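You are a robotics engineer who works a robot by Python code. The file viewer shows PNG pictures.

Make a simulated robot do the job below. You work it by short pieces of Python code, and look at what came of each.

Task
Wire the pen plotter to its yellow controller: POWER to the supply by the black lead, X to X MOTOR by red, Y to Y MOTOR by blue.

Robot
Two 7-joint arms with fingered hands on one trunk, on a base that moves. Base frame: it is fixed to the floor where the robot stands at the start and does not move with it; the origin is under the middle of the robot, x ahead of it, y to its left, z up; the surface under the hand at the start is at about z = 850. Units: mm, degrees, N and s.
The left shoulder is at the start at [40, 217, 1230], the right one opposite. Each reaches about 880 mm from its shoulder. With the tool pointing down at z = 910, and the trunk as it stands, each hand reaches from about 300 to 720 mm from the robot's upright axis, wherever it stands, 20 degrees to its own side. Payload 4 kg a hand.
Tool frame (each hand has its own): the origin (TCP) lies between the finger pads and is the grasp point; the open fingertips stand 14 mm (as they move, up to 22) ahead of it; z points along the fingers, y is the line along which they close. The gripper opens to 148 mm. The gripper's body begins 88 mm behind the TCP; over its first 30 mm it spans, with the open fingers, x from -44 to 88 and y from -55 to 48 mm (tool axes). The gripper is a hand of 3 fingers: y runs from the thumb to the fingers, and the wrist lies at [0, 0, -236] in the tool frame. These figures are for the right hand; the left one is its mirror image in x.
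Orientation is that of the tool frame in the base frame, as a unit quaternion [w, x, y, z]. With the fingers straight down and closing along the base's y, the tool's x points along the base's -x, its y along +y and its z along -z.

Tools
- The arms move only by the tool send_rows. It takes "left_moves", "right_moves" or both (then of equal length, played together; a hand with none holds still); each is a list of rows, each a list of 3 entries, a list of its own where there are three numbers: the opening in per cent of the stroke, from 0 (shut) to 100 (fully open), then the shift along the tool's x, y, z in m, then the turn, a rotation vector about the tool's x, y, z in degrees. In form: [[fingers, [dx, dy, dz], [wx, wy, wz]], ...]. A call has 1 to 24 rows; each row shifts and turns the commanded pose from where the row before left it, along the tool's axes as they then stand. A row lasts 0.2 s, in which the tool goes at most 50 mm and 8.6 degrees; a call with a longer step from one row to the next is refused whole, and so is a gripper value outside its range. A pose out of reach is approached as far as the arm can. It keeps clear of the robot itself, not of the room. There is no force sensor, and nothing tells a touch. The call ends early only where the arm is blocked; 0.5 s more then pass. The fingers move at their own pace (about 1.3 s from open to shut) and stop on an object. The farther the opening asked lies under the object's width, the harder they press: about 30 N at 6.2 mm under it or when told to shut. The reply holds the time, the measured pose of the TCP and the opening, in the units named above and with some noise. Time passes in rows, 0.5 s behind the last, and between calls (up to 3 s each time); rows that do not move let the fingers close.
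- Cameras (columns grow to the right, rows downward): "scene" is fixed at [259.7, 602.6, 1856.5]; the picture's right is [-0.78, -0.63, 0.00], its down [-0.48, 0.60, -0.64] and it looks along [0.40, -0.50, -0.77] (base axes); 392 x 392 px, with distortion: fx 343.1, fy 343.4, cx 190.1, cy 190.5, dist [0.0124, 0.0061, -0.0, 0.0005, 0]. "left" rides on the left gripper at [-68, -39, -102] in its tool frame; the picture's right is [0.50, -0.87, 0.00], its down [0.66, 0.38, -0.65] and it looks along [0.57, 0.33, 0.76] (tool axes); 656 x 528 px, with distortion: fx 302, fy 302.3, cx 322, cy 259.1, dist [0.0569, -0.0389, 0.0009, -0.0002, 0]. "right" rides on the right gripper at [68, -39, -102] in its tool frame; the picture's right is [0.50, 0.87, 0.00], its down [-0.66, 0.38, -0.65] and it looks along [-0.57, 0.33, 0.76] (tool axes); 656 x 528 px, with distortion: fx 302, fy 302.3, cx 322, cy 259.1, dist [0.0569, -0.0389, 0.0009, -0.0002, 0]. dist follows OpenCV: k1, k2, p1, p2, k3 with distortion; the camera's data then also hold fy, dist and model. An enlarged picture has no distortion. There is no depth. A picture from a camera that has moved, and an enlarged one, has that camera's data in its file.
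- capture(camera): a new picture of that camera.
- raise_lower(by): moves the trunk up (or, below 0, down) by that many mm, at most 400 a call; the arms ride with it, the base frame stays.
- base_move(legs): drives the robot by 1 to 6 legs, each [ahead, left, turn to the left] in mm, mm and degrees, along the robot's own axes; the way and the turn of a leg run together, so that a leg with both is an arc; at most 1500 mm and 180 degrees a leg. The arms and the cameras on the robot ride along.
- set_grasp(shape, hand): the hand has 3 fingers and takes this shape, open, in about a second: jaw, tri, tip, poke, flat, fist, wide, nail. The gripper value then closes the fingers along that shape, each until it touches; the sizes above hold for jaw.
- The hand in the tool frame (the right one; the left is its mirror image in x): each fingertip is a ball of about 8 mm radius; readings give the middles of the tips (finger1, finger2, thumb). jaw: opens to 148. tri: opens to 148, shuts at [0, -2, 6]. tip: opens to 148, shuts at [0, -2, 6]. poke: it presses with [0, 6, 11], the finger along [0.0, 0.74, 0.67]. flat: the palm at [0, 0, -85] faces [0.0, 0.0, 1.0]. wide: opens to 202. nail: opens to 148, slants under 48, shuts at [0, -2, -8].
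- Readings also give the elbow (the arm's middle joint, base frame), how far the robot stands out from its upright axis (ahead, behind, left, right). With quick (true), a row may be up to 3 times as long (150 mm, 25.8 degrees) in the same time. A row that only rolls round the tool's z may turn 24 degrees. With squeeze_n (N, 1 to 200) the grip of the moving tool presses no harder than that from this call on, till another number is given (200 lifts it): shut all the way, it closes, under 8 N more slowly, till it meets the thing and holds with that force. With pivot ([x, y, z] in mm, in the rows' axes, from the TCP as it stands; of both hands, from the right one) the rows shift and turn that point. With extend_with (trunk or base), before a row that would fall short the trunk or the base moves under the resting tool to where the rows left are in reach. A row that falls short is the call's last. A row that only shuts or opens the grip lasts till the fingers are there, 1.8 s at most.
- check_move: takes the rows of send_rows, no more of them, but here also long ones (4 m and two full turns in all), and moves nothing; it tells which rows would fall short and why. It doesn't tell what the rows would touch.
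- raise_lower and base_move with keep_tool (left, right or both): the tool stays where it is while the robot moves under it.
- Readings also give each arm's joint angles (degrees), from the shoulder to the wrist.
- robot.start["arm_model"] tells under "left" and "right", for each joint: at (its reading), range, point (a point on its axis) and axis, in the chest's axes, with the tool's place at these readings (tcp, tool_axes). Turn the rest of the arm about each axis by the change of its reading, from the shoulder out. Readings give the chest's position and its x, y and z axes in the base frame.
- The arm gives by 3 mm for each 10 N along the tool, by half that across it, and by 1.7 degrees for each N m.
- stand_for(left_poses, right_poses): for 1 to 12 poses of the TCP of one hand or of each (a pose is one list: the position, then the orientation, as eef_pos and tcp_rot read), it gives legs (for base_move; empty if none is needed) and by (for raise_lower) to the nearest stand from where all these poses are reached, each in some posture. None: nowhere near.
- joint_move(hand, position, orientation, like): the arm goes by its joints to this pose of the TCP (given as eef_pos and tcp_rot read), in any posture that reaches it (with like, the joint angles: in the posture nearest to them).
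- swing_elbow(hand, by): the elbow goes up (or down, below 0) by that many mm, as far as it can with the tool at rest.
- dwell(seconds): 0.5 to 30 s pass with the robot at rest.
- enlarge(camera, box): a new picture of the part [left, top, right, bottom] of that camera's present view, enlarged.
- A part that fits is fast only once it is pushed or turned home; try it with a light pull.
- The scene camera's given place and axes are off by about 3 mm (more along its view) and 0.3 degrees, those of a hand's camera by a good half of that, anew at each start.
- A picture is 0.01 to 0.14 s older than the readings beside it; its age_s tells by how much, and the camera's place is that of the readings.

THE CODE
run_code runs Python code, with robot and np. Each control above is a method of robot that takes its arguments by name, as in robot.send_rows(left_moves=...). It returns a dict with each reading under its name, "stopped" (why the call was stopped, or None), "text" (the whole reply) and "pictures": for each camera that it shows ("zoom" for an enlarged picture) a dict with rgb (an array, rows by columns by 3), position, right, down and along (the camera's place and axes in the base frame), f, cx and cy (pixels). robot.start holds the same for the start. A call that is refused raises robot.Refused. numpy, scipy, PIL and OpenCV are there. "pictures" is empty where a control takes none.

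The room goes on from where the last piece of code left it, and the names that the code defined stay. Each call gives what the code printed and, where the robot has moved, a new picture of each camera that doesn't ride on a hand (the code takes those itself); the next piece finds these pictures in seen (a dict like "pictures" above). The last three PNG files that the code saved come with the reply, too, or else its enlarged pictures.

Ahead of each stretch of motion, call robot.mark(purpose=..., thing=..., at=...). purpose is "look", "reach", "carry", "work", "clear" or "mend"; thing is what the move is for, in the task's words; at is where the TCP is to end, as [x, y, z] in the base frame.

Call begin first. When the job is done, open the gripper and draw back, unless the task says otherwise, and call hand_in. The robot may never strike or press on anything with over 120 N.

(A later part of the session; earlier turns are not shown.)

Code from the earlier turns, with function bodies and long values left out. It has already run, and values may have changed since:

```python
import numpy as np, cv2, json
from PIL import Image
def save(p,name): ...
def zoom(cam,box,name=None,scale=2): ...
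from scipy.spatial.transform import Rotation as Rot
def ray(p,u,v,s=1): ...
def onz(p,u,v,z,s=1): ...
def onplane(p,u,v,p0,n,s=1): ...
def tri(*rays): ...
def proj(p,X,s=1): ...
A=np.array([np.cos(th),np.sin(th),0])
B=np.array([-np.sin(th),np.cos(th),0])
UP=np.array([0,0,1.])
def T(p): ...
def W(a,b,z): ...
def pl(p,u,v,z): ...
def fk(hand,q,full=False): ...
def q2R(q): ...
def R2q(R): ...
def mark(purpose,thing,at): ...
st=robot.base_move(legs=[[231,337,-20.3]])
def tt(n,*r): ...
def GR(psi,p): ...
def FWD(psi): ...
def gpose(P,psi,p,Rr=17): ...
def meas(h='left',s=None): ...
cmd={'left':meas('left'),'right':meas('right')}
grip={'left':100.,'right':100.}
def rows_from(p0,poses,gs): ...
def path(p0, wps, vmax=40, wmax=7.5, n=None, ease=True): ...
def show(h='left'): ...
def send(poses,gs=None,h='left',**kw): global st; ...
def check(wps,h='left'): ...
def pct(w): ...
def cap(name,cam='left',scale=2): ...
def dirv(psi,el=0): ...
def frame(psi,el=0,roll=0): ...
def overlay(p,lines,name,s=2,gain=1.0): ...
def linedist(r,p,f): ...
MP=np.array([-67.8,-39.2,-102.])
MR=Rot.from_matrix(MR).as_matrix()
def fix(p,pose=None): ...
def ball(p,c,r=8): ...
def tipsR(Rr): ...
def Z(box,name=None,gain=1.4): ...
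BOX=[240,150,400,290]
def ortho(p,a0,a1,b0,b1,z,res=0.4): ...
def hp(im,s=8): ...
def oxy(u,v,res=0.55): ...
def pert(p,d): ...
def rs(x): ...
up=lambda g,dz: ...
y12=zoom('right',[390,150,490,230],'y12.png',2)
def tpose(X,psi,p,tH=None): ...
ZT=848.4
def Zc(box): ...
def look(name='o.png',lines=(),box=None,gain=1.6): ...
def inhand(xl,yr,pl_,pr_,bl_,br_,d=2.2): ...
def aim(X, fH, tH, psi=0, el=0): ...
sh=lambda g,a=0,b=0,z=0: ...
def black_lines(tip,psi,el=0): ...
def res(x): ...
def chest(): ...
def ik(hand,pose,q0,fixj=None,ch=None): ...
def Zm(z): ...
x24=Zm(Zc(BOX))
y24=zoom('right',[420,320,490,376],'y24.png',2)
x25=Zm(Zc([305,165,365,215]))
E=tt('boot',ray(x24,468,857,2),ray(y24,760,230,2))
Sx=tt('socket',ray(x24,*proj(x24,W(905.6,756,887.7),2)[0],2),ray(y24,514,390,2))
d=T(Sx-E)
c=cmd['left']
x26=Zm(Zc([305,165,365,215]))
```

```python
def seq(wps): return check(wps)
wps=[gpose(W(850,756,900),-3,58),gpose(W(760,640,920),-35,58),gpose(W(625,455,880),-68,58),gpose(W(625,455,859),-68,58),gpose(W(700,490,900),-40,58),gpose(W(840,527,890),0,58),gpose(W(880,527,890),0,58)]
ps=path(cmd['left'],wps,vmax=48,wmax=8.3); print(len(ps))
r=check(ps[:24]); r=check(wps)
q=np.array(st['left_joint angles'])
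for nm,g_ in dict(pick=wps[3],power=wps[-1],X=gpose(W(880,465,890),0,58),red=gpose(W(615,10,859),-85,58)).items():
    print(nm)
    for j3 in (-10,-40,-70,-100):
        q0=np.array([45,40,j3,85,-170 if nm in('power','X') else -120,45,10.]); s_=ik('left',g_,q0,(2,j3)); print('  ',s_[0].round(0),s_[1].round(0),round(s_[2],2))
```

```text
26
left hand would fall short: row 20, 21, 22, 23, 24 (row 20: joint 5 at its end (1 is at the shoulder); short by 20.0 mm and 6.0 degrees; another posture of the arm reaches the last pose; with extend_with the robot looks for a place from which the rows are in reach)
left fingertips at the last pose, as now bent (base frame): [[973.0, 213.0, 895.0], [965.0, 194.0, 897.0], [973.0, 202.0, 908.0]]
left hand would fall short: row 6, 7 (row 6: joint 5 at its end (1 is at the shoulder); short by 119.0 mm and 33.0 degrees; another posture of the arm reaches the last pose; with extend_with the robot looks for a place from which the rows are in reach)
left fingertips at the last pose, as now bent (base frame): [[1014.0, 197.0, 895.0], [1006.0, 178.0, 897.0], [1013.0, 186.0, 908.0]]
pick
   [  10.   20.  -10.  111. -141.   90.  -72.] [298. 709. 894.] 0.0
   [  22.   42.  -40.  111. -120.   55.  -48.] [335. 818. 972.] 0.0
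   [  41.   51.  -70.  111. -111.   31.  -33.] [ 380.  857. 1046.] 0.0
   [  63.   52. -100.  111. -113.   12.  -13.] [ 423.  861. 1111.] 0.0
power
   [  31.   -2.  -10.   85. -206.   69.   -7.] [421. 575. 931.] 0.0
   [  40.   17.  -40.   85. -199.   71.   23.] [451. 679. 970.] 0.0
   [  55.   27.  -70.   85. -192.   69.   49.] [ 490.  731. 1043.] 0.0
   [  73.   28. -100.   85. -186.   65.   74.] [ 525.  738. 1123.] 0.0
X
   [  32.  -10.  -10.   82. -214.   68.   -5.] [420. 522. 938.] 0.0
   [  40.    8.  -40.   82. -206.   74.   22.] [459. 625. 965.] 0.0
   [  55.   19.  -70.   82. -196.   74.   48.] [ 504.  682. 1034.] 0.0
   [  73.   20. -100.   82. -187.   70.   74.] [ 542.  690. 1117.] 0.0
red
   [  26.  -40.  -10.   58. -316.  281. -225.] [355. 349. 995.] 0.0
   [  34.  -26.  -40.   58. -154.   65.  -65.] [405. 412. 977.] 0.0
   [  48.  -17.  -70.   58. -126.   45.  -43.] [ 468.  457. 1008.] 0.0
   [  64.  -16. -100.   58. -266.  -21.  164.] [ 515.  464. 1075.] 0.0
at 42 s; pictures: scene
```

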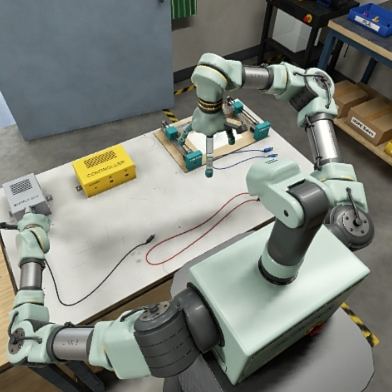

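```python
c0,Cr=chest()
def study(g_,dz,db=0,da=0,j3s=(-40,-60,-80,-100)):
    ch=(c0+W(da,db,dz),Cr); out=[]
    for j3 in j3s:
        best=None
        for j5 in (-150,-110):
            s_=ik('left',g_,np.array([55,35,j3,80,j5,50,10.]),(2,j3),ch)
            if s_[0][5]>0 and (best is None or s_[2]<best[2]-1e-3): best=s_
        if best is not None: out.append('J3=%d: J1 %d J2 %d J4 %d J5 %d J6 %d ez %d%s'%(j3,best[0][0],best[0][1],best[0][3],best[0][4],best[0][5],best[1][2],'' if best[2]<0.1 else ' FAIL'))
    return ' | '.join(out)
TG=dict(pick=gpose(W(625,455,859),-68,58),power=gpose(W(880,527,890),0,58),X=gpose(W(880,465,890),0,58),red=gpose(W(615,10,859),-85,58),Y=gpose(W(880,403,890),0,58),
        YM=gpose(W(808,142,890),0,58),XM=gpose(W(808,-200,890),0,58),blue=gpose(W(735,-160,859),-103,58))
for dz,db,names in [(-130,0,['pick','power','X','red']),(-180,0,['pick','power','X','red']),(-150,-250,['pick','power','X','red','Y','YM']),(-150,-620,['red','XM','blue','YM','Y'])]:
    print('dz',dz,'base b',372+db)
    for n_ in names: print('  ',n_,study(TG[n_],dz,db,j3s=(-50,-70,-90)))
```

```text
dz -130 base b 372
   pick J3=-50: J1 43 J2 51 J4 124 J5 -118 J6 55 ez 932 | J3=-70: J1 57 J2 56 J4 124 J5 -113 J6 41 ez 986 | J3=-90: J1 73 J2 57 J4 124 J5 -111 J6 29 ez 1034
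   power J3=-50: J1 56 J2 24 J4 95 J5 -191 J6 90 ez 925 | J3=-70: J1 68 J2 30 J4 95 J5 -183 J6 84 ez 986 | J3=-90: J1 81 J2 32 J4 95 J5 -175 J6 76 ez 1048
   X J3=-50: J1 56 J2 15 J4 91 J5 -199 J6 94 ez 917 | J3=-70: J1 68 J2 21 J4 91 J5 -188 J6 89 ez 979 | J3=-90: J1 81 J2 23 J4 91 J5 -178 J6 82 ez 1045
   red J3=-50: J1 47 J2 -22 J4 73 J5 -152 J6 74 ez 890 | J3=-70: J1 60 J2 -14 J4 73 J5 -132 J6 55 ez 938 | J3=-90: J1 74 J2 -12 J4 73 J5 -114 J6 35 ez 1007
dz -180 base b 372
   pick J3=-50: J1 50 J2 52 J4 126 J5 -115 J6 59 ez 910 | J3=-70: J1 65 J2 57 J4 126 J5 -110 J6 45 ez 965 | J3=-90: J1 81 J2 58 J4 126 J5 -106 J6 33 ez 1014
   power J3=-50: J1 62 J2 24 J4 96 J5 -189 J6 96 ez 906 | J3=-70: J1 74 J2 30 J4 96 J5 -179 J6 88 ez 969 | J3=-90: J1 87 J2 32 J4 96 J5 -170 J6 79 ez 1032
   X J3=-50: J1 62 J2 15 J4 93 J5 -197 J6 101 ez 899 | J3=-70: J1 74 J2 21 J4 93 J5 -185 J6 94 ez 963 | J3=-90: J1 87 J2 24 J4 93 J5 -173 J6 85 ez 1031
   red J3=-50: J1 53 J2 -22 J4 75 J5 -151 J6 78 ez 868 | J3=-70: J1 67 J2 -14 J4 75 J5 -130 J6 58 ez 924 | J3=-90: J1 82 J2 -12 J4 75 J5 -111 J6 36 ez 1000
dz -150 base b 122
   pick J3=-50: J1 42 J2 79 J4 100 J5 -61 J6 63 ez 1026 | J3=-70: J1 58 J2 81 J4 100 J5 -55 J6 59 ez 1044 | J3=-90: J1 76 J2 81 J4 100 J5 -50 J6 57 ez 1058
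   power J3=-50: J1 59 J2 52 J4 87 J5 -153 J6 59 ez 972 | J3=-70: J1 70 J2 56 J4 87 J5 -148 J6 51 ez 1014 | J3=-90: J1 83 J2 57 J4 87 J5 -146 J6 43 ez 1053
   X J3=-50: J1 58 J2 47 J4 92 J5 -163 J6 68 ez 958 | J3=-70: J1 70 J2 51 J4 92 J5 -159 J6 60 ez 1006 | J3=-90: J1 83 J2 53 J4 92 J5 -156 J6 53 ez 1051
   red J3=-50: J1 48 J2 17 J4 110 J5 -130 J6 78 ez 859 | J3=-70: J1 62 J2 24 J4 110 J5 -118 J6 55 ez 931 | J3=-90: J1 77 J2 27 J4 110 J5 -108 J6 35 ez 1006
   Y J3=-50: J1 58 J2 40 J4 95 J5 -173 J6 77 ez 944 | J3=-70: J1 70 J2 45 J4 95 J5 -167 J6 69 ez 997 | J3=-90: J1 83 J2 47 J4 95 J5 -163 J6 62 ez 1048
   YM J3=-50: J1 53 J2 5 J4 103 J5 -219 J6 117 ez 874 | J3=-70: J1 67 J2 14 J4 103 J5 -203 J6 114 ez 948 | J3=-90: J1 82 J2 16 J4 103 J5 -188 J6 105 ez 1031
dz -150 base b -248
   red J3=-50: J1 48 J2 68 J4 99 J5 -72 J6 78 ez 988 | J3=-70: J1 62 J2 71 J4 99 J5 -63 J6 71 ez 1021 | J3=-90: J1 77 J2 72 J4 99 J5 -55 J6 66 ez 1048
   XM J3=-50: J1 53 J2 10 J4 106 J5 -215 J6 117 ez 876 | J3=-70: J1 67 J2 18 J4 106 J5 -201 J6 112 ez 951 | J3=-90: J1 82 J2 20 J4 106 J5 -187 J6 103 ez 1031
   blue J3=-50: J1 64 J2 27 J4 62 J5 -100 J6 106 ez 953 | J3=-70: J1 72 J2 31 J4 62 J5 -79 J6 94 ez 991 | J3=-90: J1 81 J2 32 J4 62 J5 -60 J6 85 ez 1031
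   YM J3=-50: J1 53 J2 62 J4 106 J5 -159 J6 64 ez 980 | J3=-70: J1 67 J2 65 J4 106 J5 -158 J6 58 ez 1020 | J3=-90: J1 82 J2 66 J4 106 J5 -158 J6 52 ez 1055
   Y J3=-50: J1 75 J2 49 J4 21 J5 -94 J6 52 ez 1034 | J3=-70: J1 79 J2 50 J4 21 J5 -75 J6 48 ez 1041 | J3=-90: J1 83 J2 51 J4 21 J5 -55 J6 45 ez 1050
at 42 s; pictures: none, as the robot has not moved
```

```python
c=cmd['left']
gE=gpose(W(700,765,955),-40,58)
mark('clear','black lead plug in the supply',gE[0])
ps=[sh(c,1.5,1,2)]+path(sh(c,1.5,1,2),[sh(c,-14,1,22),gpose(W(810,760,940),-12,58),gE],vmax=38)
send(ps,pct(26),squeeze_n=4)
mark('reach','black lead, second plug',gE[0]-310*B)
def base(legs,**kw):
    global st
    old={h:meas(h) for h in cmd}; p0=np.array(st['robot x, y, heading'])
    st=robot.base_move(legs=legs,**kw); print('stopped',st['stopped'],'base',T([*st['robot x, y, heading'][:2],0]),st['robot x, y, heading'][2])
    for h in cmd: cmd[h]=meas(h)
    show()
base([[0,-312,-0.3]])
R3=cap('r3.png','right'); L12=cap('l12.png')
```

```text
left t 45.0 stopped None TCP [705.89 770.8  969.  ] err(a,b,z) [6.34 5.42 3.61] rot err [-0.21  0.2  -0.89] w 27.0
  tips [[-18.1, 9.9, 6.0], [18.5, 10.5, 5.9], [0.2, -21.6, 6.6]] ->  [[717.6, 784.5, 957.3], [693.3, 757.1, 957.1], [718.7, 759.5, 983.8]]
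  q [29.0, 75.7, -40.0, 95.4, -70.7, 39.4, -62.6] elbow [ 277.74  936.34 1148.2 ] chest [ 173.37  374.1  1228.8 ]
stopped None base [170.14  64.34   0.  ] -20.5
left t 47.9 stopped None TCP [710.09 457.72 967.4 ] err(a,b,z) [0. 0. 0.] rot err [0. 0. 0.] w 27.0
  tips [[-18.1, 9.9, 6.0], [18.5, 10.5, 5.9], [0.2, -21.6, 6.6]] ->  [[721.8, 471.4, 955.7], [697.4, 444.1, 955.5], [722.9, 446.4, 982.2]]
  q [28.9, 75.7, -39.9, 95.4, -70.6, 39.2, -62.6] elbow [ 283.07  628.81 1141.9 ] chest [ 173.92   66.81 1228.3 ]
at 48 s; pictures: scene, r3.png, l12.png
```

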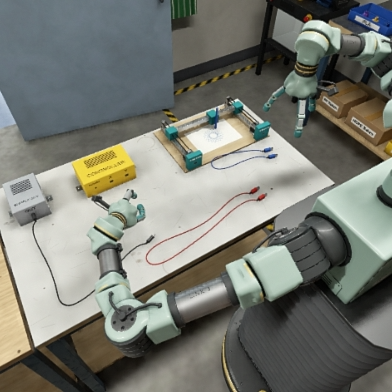

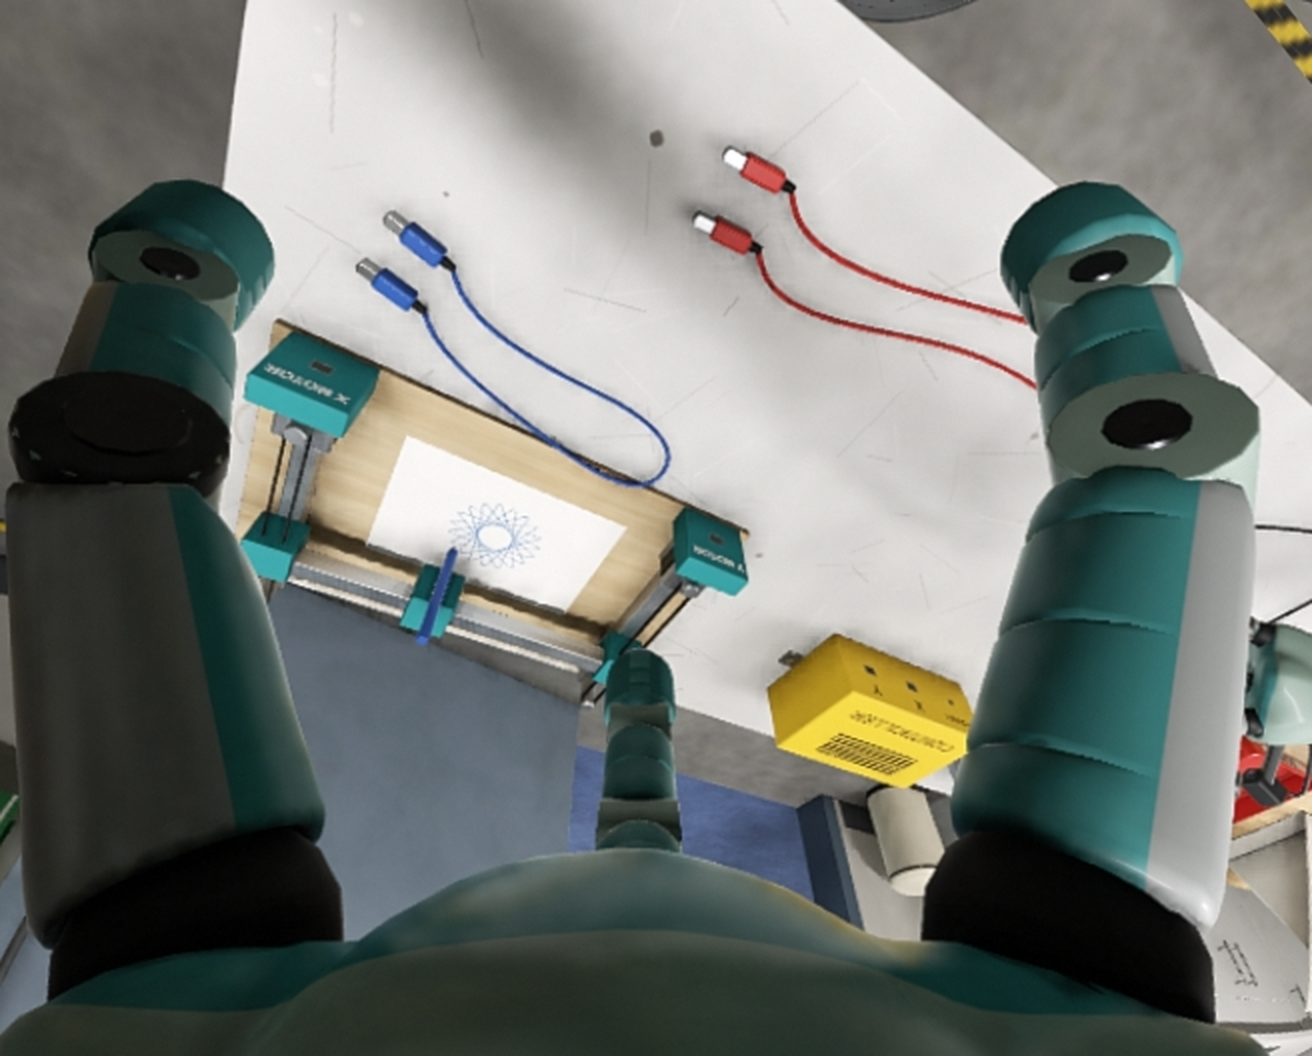

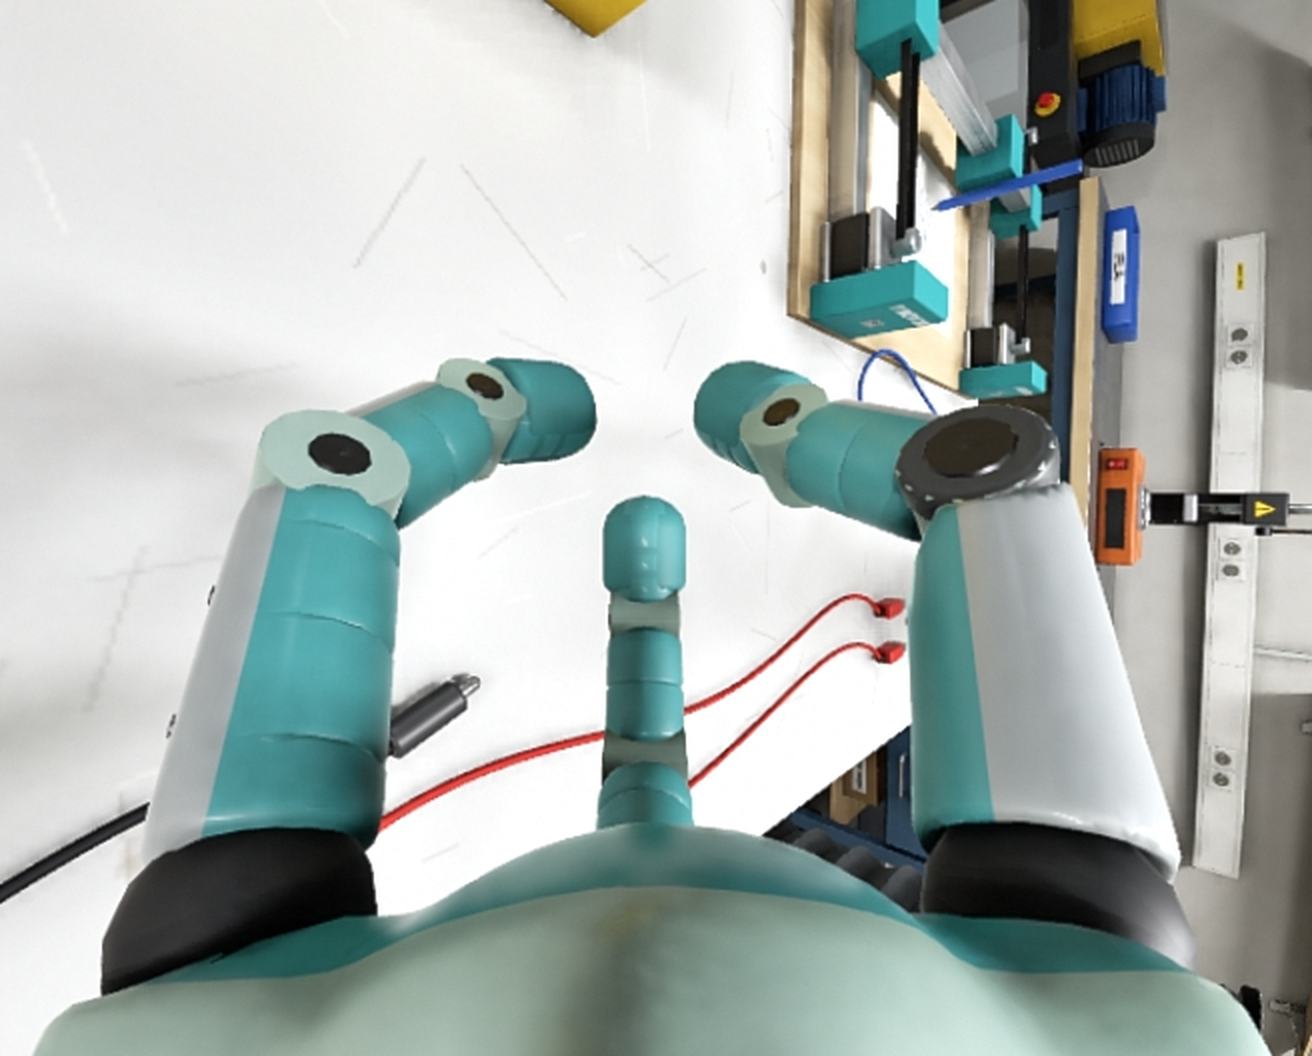

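```python
r_red=zoom('right',[335,60,415,140],'a1.png'); r_blue=zoom('right',[165,95,245,175],'a2.png')
r_xm=zoom('right',[120,155,200,225]); r_ym=zoom('right',[325,245,385,300])
im=np.hstack([r_xm['rgb'],r_ym['rgb']]); Image.fromarray(im).save('a3.png')
t_=onz(y12,308,214,ZT+6.5,2); e_=onz(y12,688,264,ZT+6.5,2); d=T(t_-e_); print(T(t_),T(e_),np.degrees(np.arctan2(d[1],d[0])),np.linalg.norm(d))
print(T(onz(L12,472,684,ZT+6.5,2)))
```

```text
[634.66 425.89 854.9 ] [617.3  467.64 854.9 ] -67.41687169124778 45.21655021592422
[637.25 428.33 854.9 ]
at 48 s; pictures: a1.png, a2.png, a3.png
```

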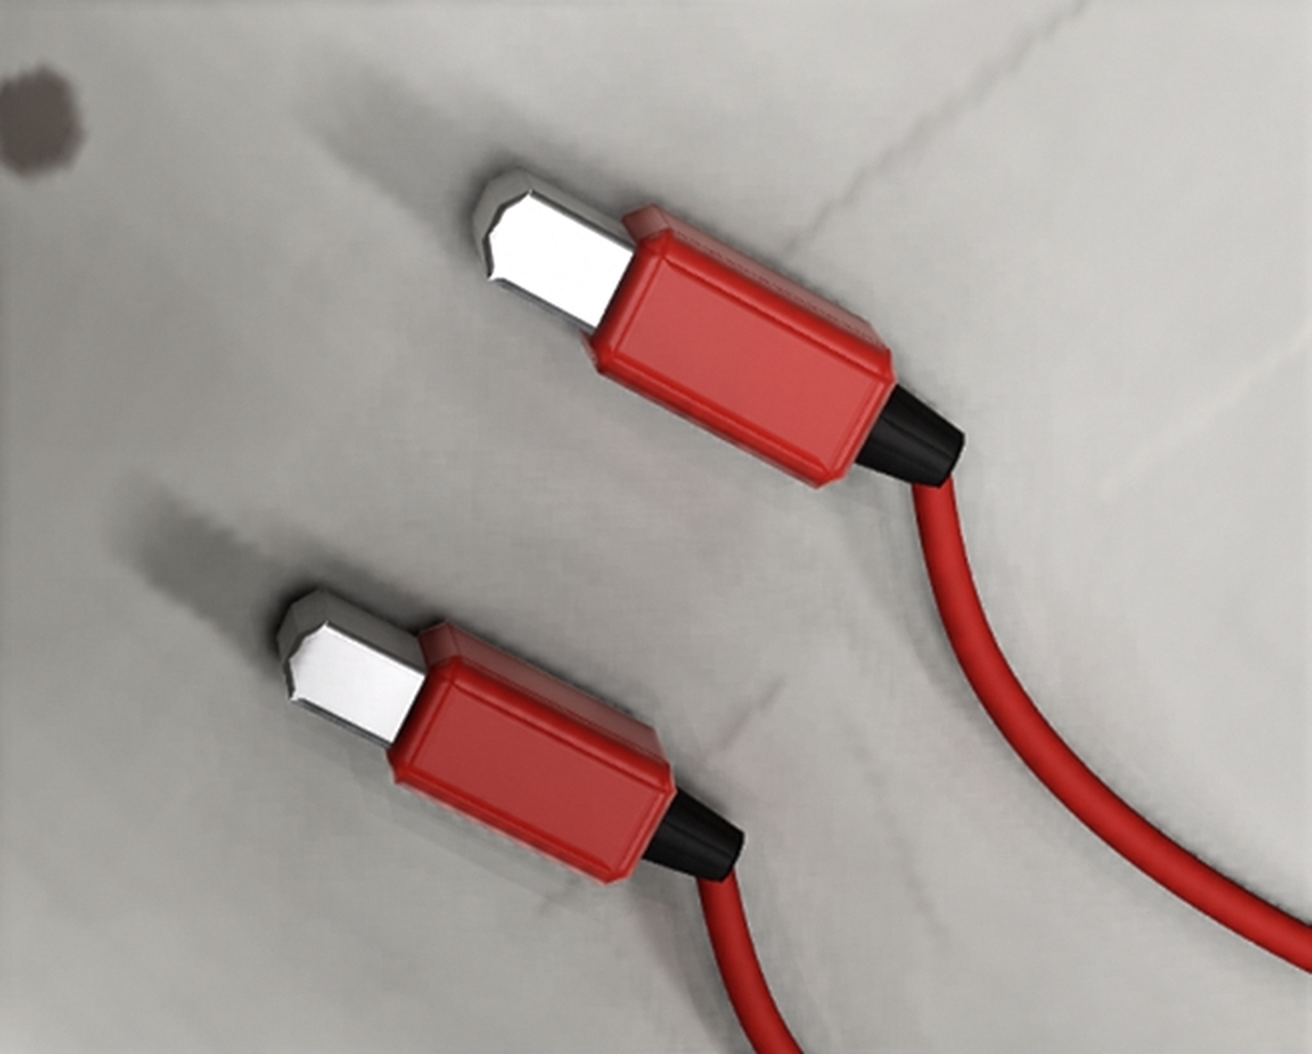

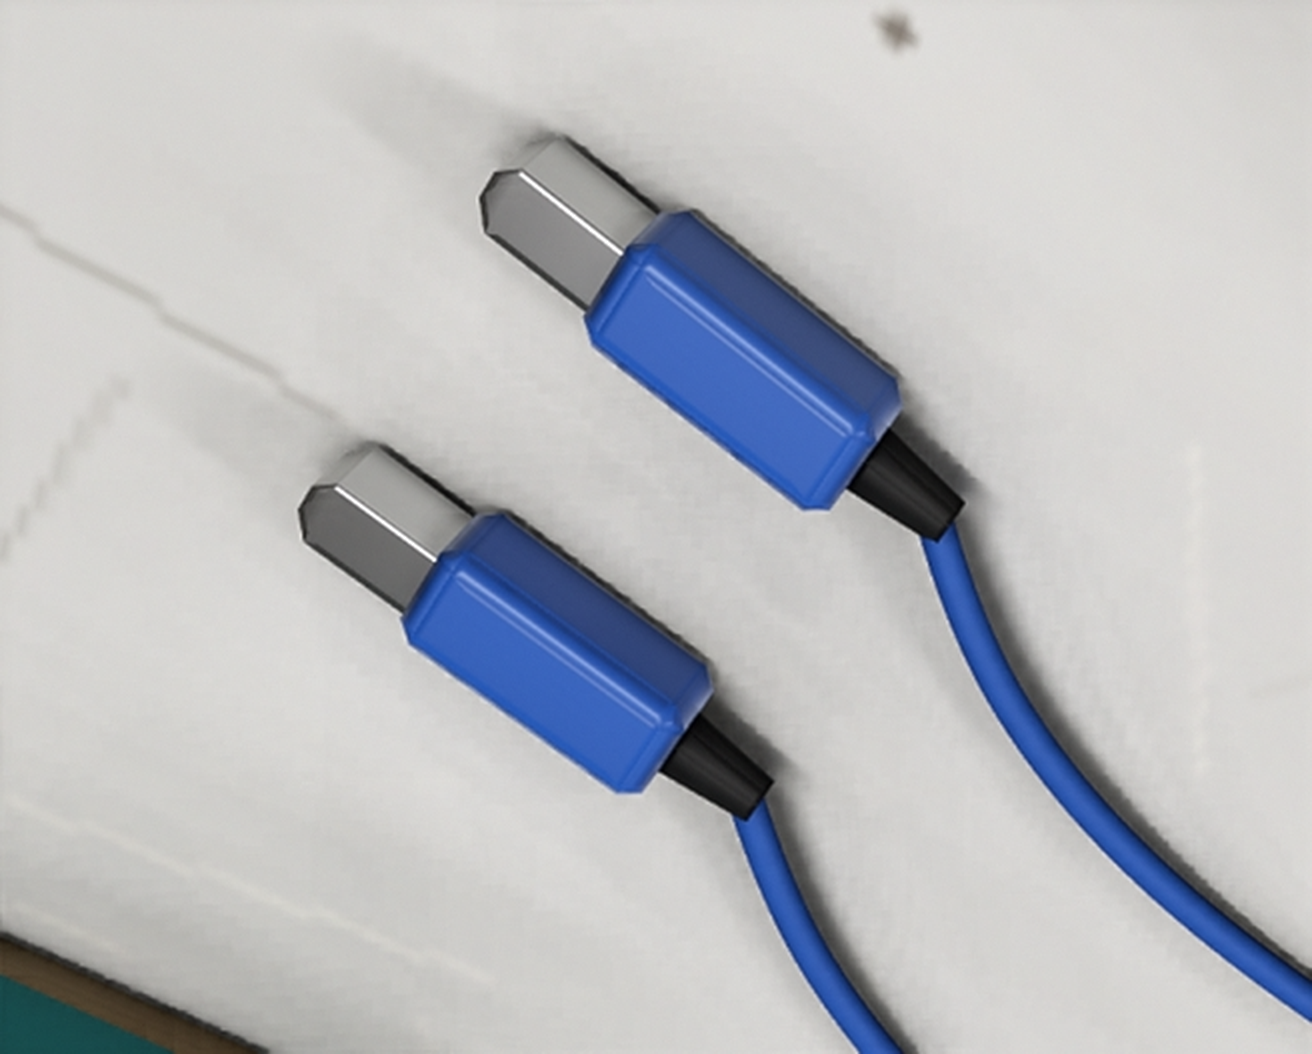

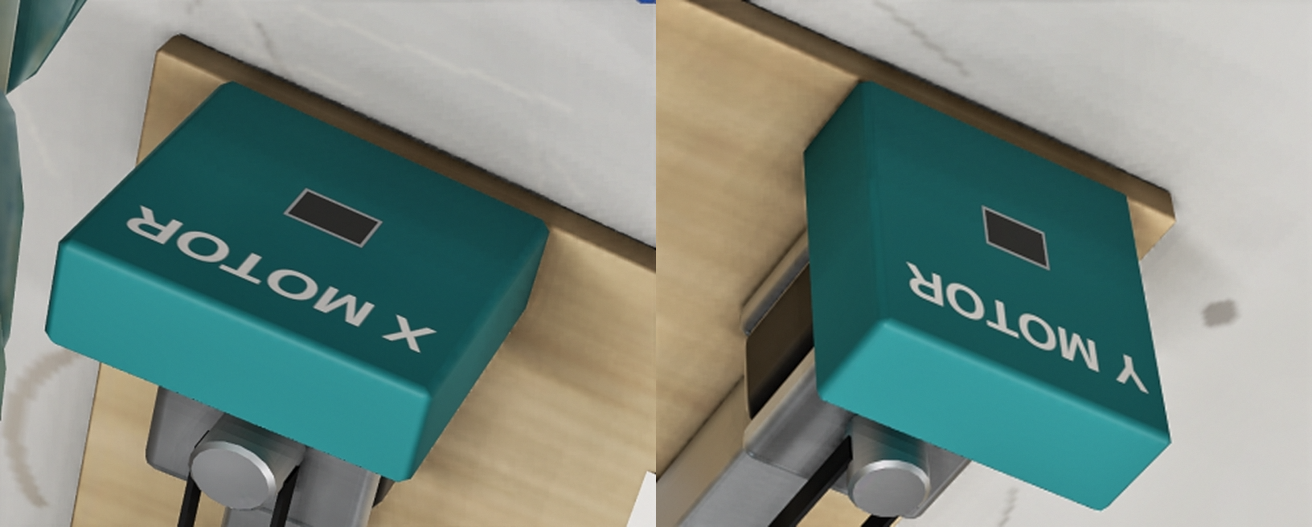

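```python
OFF=np.zeros(3)
def rawpose(z):
    C=np.c_[z['right'],z['down'],z['along']]; R=Rot.from_matrix(C@MR.T).as_matrix(); return z['position']-R@MP,R
def anchor(w=0.65):
    P,R=meas(); Pc,Rc=cmd['left']
    cmd['left']=(Pc+w*(P-Pc),Rot.from_matrix(np.array([R,Rc])).mean([w,1-w]).as_matrix())
def send2(lp,lg,rp,**kw):
    global st
    if np.isscalar(lg): lg=[lg]*len(lp)
    st=robot.send_rows(left_moves=rows_from(cmd['left'],lp,lg),right_moves=rows_from(cmd['right'],rp,[grip['right']]*len(rp)),**kw)
    cmd['left']=lp[-1]; cmd['right']=rp[-1]; grip['left']=lg[-1]
    if st['stopped']: print(st['text'])
    show()
def LZ(box=None): return Zm(fix(zoom('left',box or BOX)))
def RZ(X,name,w=70):
    p=robot.capture(camera='right')['pictures']['right']; u,v=proj(p,X)[0]; h=w*0.8
    z=zoom('right',[u-w/2,v-h/2,u+w/2,v+h/2]); overlay(z,[],name,gain=1.3); return z
psi=-67.4; tipB=W(635.5,426.5,ZT+6.5)+2.2*FWD(psi); PIT=47
Pk=tipB-32.5*FWD(psi); Pk[2]=859.4
g=gpose(Pk,psi,PIT,14.5)
mark('reach','black lead, second plug',g[0])
lp=path(cmd['left'],[up(g,14)],vmax=28,wmax=6)
Pr,Rr=cmd['right']; rp=path(cmd['right'],[(Pr,Rot.from_euler('z',14,degrees=True).as_matrix()@Rr)],n=len(lp))
send2(lp,pct(26),rp); anchor()
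x=LZ(); overlay(x,black_lines(tipB,psi),'o1.png',gain=1.6)
y=RZ(Pk,'o2.png',90)
```

```text
left t 50.6 stopped None TCP [624.38 454.66 883.2 ] err(a,b,z) [0.31 0.7  0.41] rot err [-0.16 -0.08  0.06] w 27.0
  tips [[-18.1, 9.9, 6.0], [18.5, 10.5, 5.9], [0.2, -21.6, 6.6]] ->  [[640.2, 463.8, 871.9], [606.2, 450.1, 871.5], [631.7, 436.6, 894.6]]
  q [27.9, 73.6, -44.7, 86.9, -73.2, 65.6, -98.5] elbow [ 292.12  625.13 1129.1 ] chest [ 173.05   66.28 1229.3 ]
at 51 s; pictures: scene, o1.png, o2.png
```

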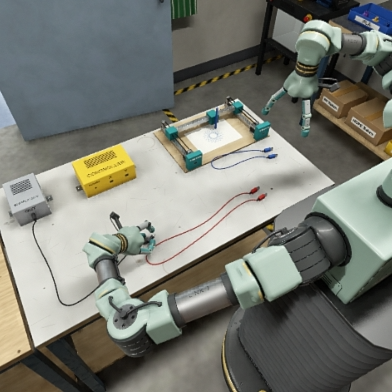

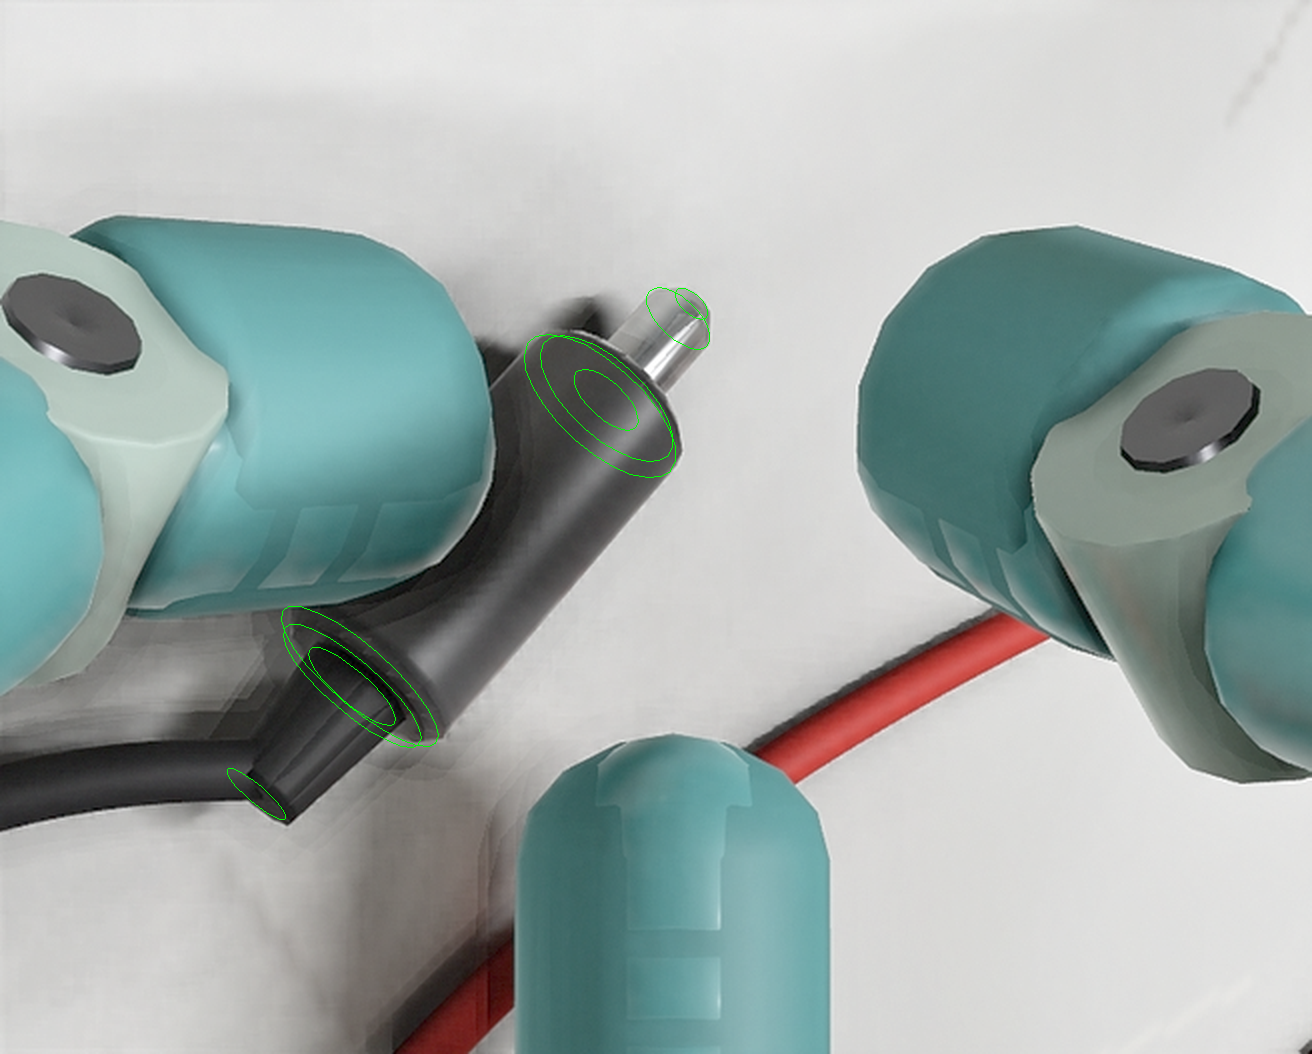

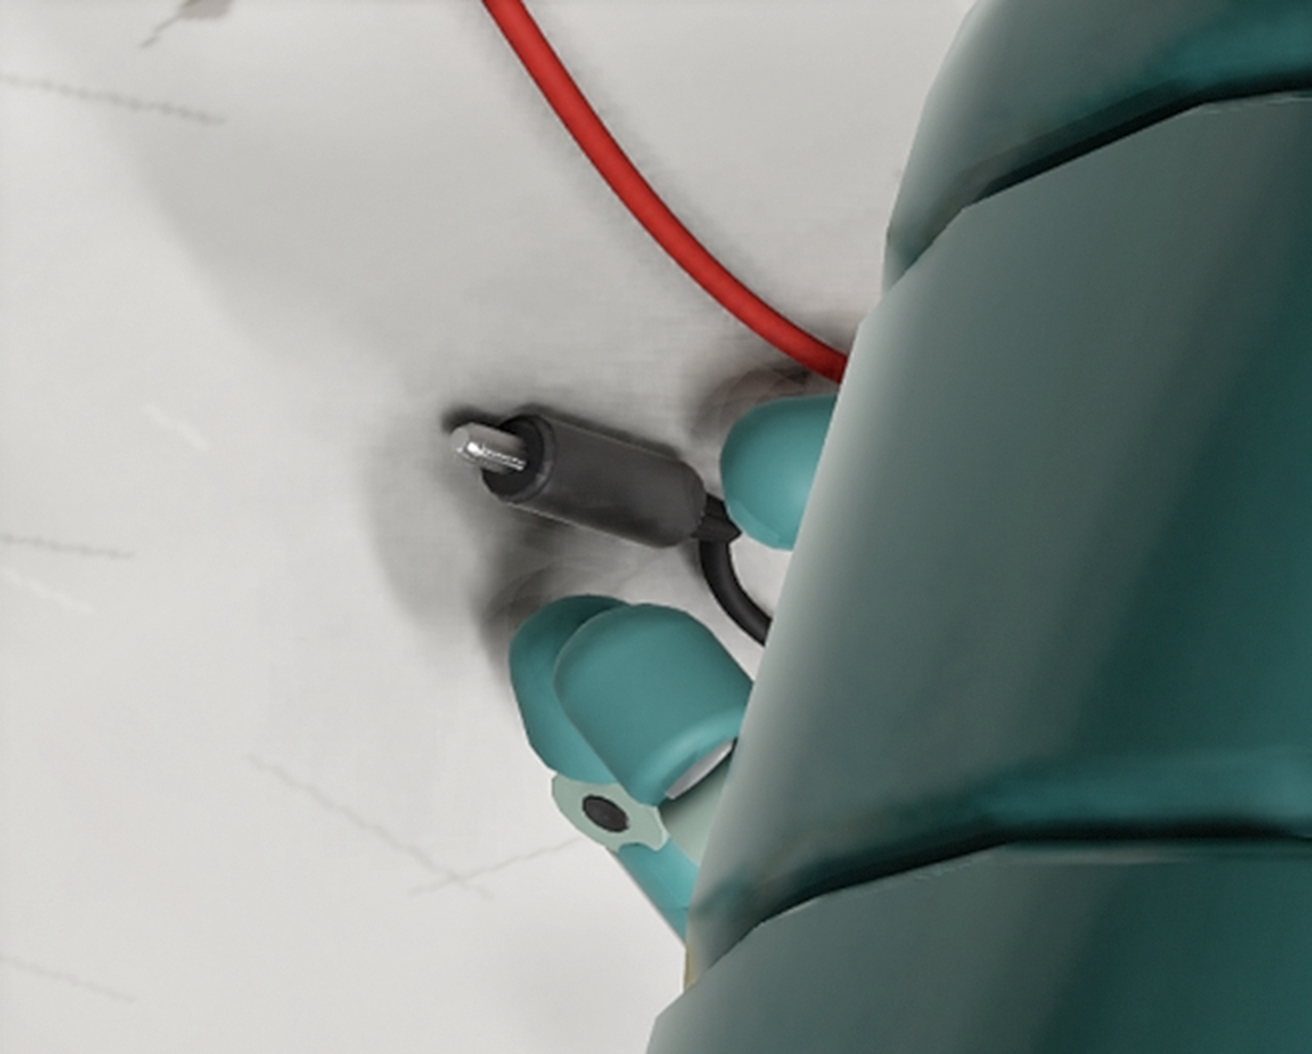

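```python
for uv in [(1000,640),(780,765),(450,1030)]:
    d=onz(x,*uv,ZT+2,2)-Pk; print('red cord fwd,left',round(d@FWD(psi),1),round(d@np.cross(UP,FWD(psi)),1))
gg=up(g,-0.5)
send([up(gg,7),up(gg,2),gg,gg,gg,gg],[pct(26),pct(20),pct(20),pct(9),pct(9),pct(9)],squeeze_n=4)
xa=LZ(); overlay(xa,black_lines(tipB,psi),'o1.png',gain=1.6)
POW=W(905.5,527.5,887.3)
mark('carry','black lead, second plug',gpose(POW-45*A,0,PIT)[0])
send([up(gg,5),up(gg,13),up(gg,22),up(gg,29)]); anchor()
xb=LZ(); overlay(xb,[],'o2.png',gain=1.6)
yb=RZ(Pk+[0,0,29],'o3.png',90)
```

```text
red cord fwd,left 43.5 -45.5
red cord fwd,left 19.5 -35.3
red cord fwd,left -14.4 -26.6
left t 53.1 stopped None TCP [622.49 453.42 869.7 ] err(a,b,z) [-1.58 -0.54  1.41] rot err [-0.11 -0.22 -0.  ] w 7.8
  tips [[-12.7, 6.8, 7.0], [12.3, 7.0, 5.9], [-0.2, -11.3, 6.7]] ->  [[634.4, 457.8, 860.0], [611.0, 449.1, 860.5], [627.5, 441.9, 873.4]]
  q [26.8, 72.5, -44.9, 85.8, -73.1, 64.6, -99.6] elbow [ 287.59  623.24 1123.  ] chest [ 173.05   66.28 1229.3 ]
left t 54.6 stopped None TCP [624.   451.95 896.7 ] err(a,b,z) [-0.07 -2.01 -0.59] rot err [-0.16 -0.08  0.06] w 8.8
  tips [[-12.0, 7.2, 5.8], [12.1, 6.1, 5.9], [-0.2, -11.3, 6.7]] ->  [[634.8, 457.2, 887.5], [612.9, 447.1, 888.2], [629.0, 440.4, 900.4]]
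  q [28.4, 74.9, -44.2, 89.0, -73.4, 65.7, -96.6] elbow [ 285.27  627.49 1136.  ] chest [ 173.05   66.28 1229.3 ]
at 55 s; pictures: scene, o1.png, o2.png, o3.png
```

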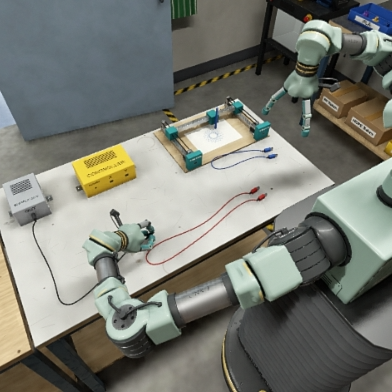

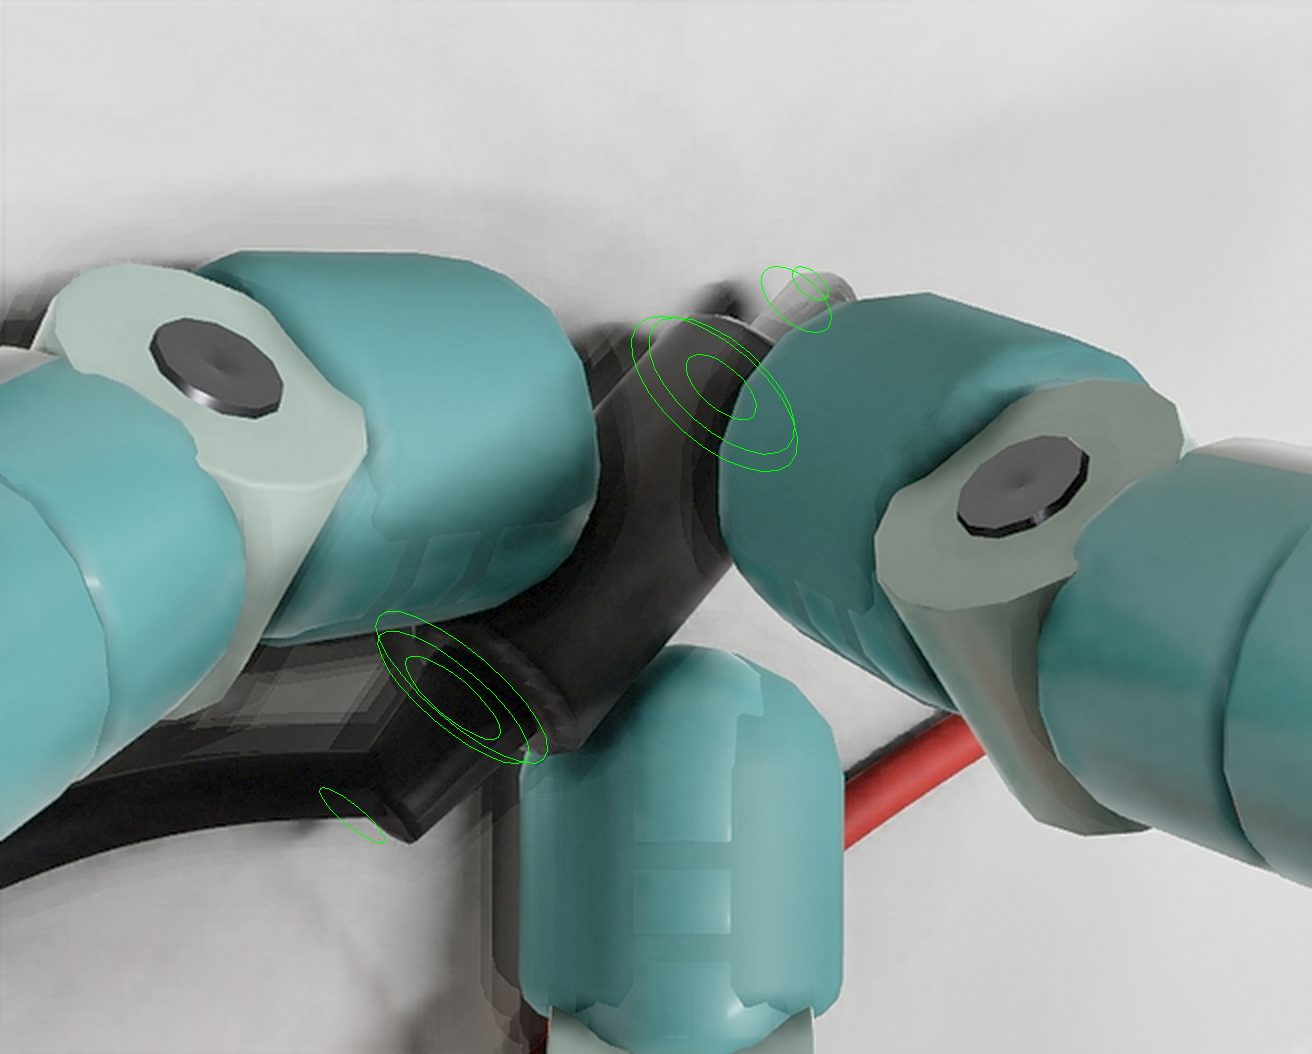

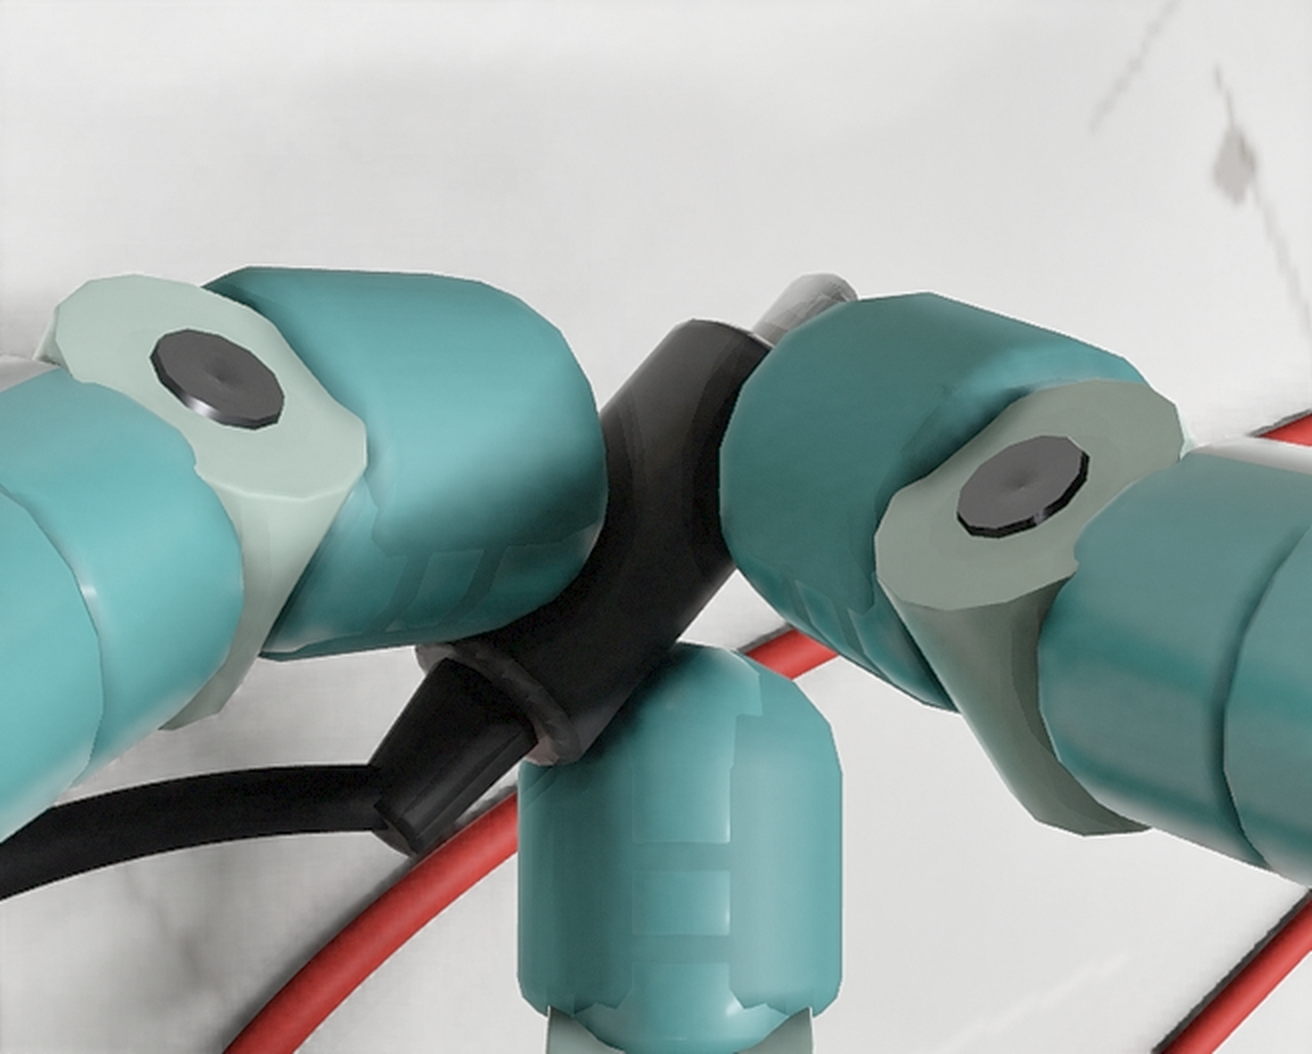

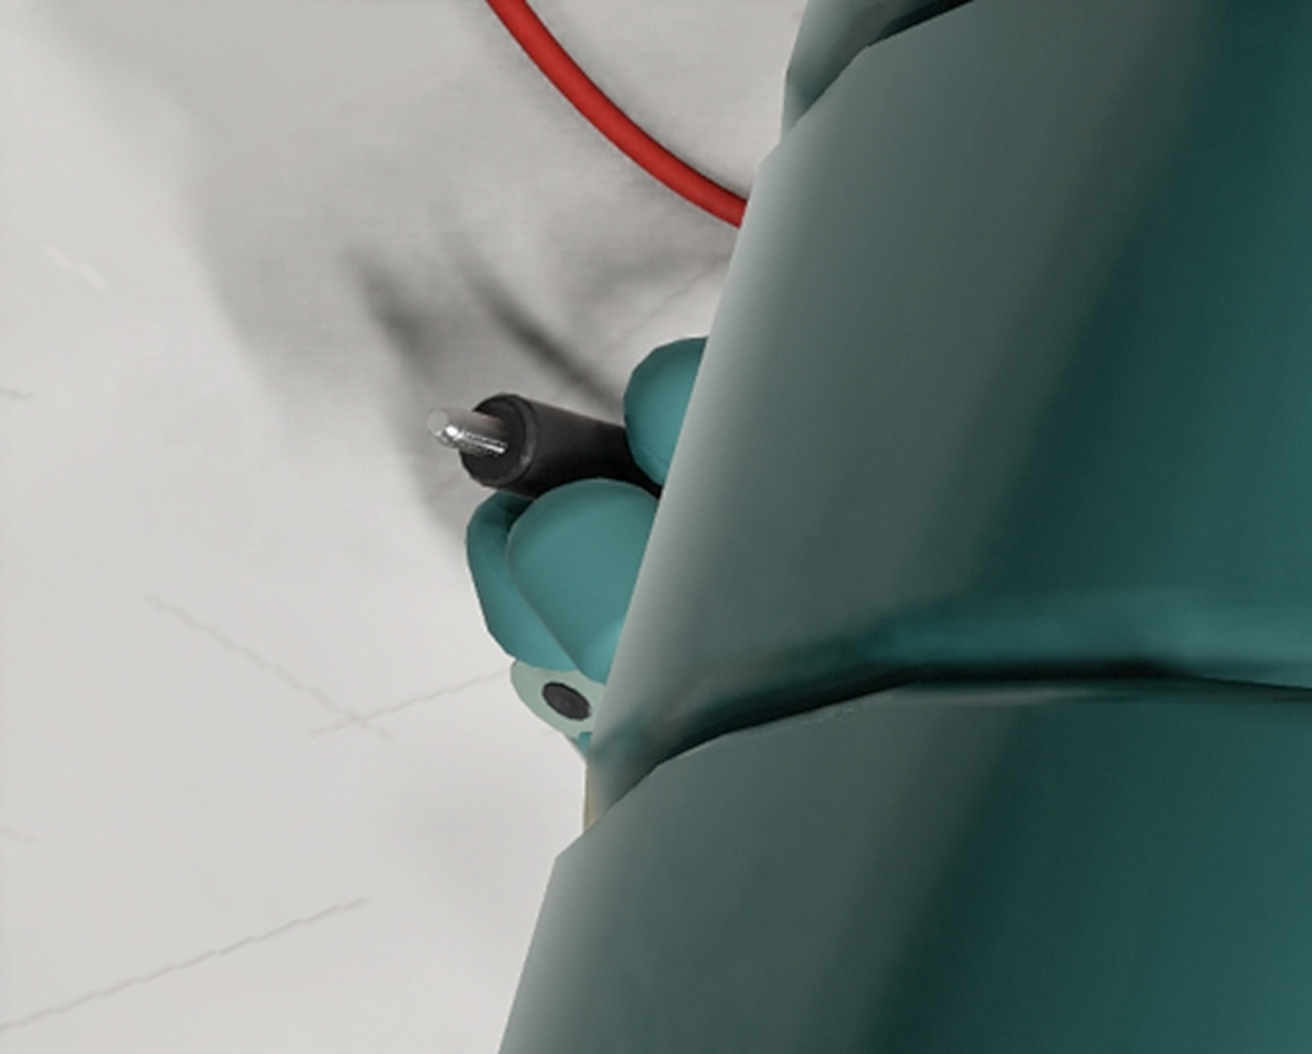

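```python
P,R=xb['cmd']
Xp=tt('pin',ray(xb,826,308,2),ray(yb,445,428,2))
t_=onz(xa,826,306,ZT+7,2); e_=onz(xa,393,816,ZT+7,2); fH=xa['cmd'][1].T@(t_-e_)/np.linalg.norm(t_-e_); print(np.linalg.norm(t_-e_),fH,xa['cmd'][1].T@(t_-xa['cmd'][0]),R.T@(Xp-P))
tipH=0.5*(R.T@(Xp-P)+xa['cmd'][1].T@(t_-xa['cmd'][0]))+2.2*fH
gA,xx=aim(POW-17*A,fH,tipH,0.3); print(xx)
gM,_=aim(W(740,465,895),fH,tipH,-35); gN,_=aim(POW-60*A-6*B+2*UP,fH,tipH,-5)
ps=path(cmd['left'],[gM,gN,gA],vmax=20,wmax=4.5); print(len(ps)); r=check(ps[:24])
```

```text
pin [635.93 422.23 882.68] [0.08, 0.08]
45.0964219820531 [-0.   -0.68  0.73] [  0.11 -11.65  32.87] [  0.25 -11.58  33.05]
[ 0.17 47.24]
18
every row is in reach
left fingertips at the last pose, as now bent (base frame): [[987.0, 208.0, 893.0], [980.0, 186.0, 894.0], [995.0, 193.0, 907.0]]
at 55 s; pictures: scene
```

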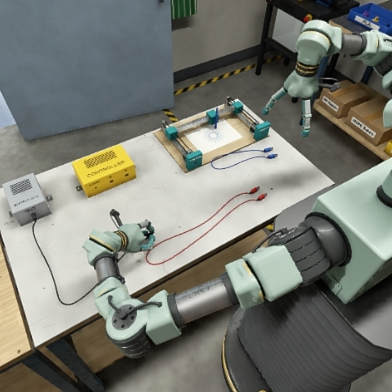

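```python
send(ps); anchor()
xc=LZ([250,130,420,280]); overlay(xc,[],'o1.png',gain=1.6)
yc=RZ(POW-25*A,'o2.png',70)
```

```text
left t 59.7 stopped None TCP [852.29 526.61 903.6 ] err(a,b,z) [-1.92 -0.96  2.45] rot err [ 0.37  0.04 -0.14] w 7.8
  tips [[-10.4, 6.2, 6.4], [10.3, 6.3, 6.5], [-0.2, -11.3, 6.7]] ->  [[852.8, 537.1, 894.8], [852.8, 516.4, 894.5], [864.9, 526.8, 907.3]]
  q [47.9, 53.4, -49.0, 74.8, -141.8, 49.8, 6.5] elbow [ 398.44  560.43 1087.4 ] chest [ 174.89   65.36 1228.7 ]
at 60 s; pictures: scene, o1.png, o2.png
```

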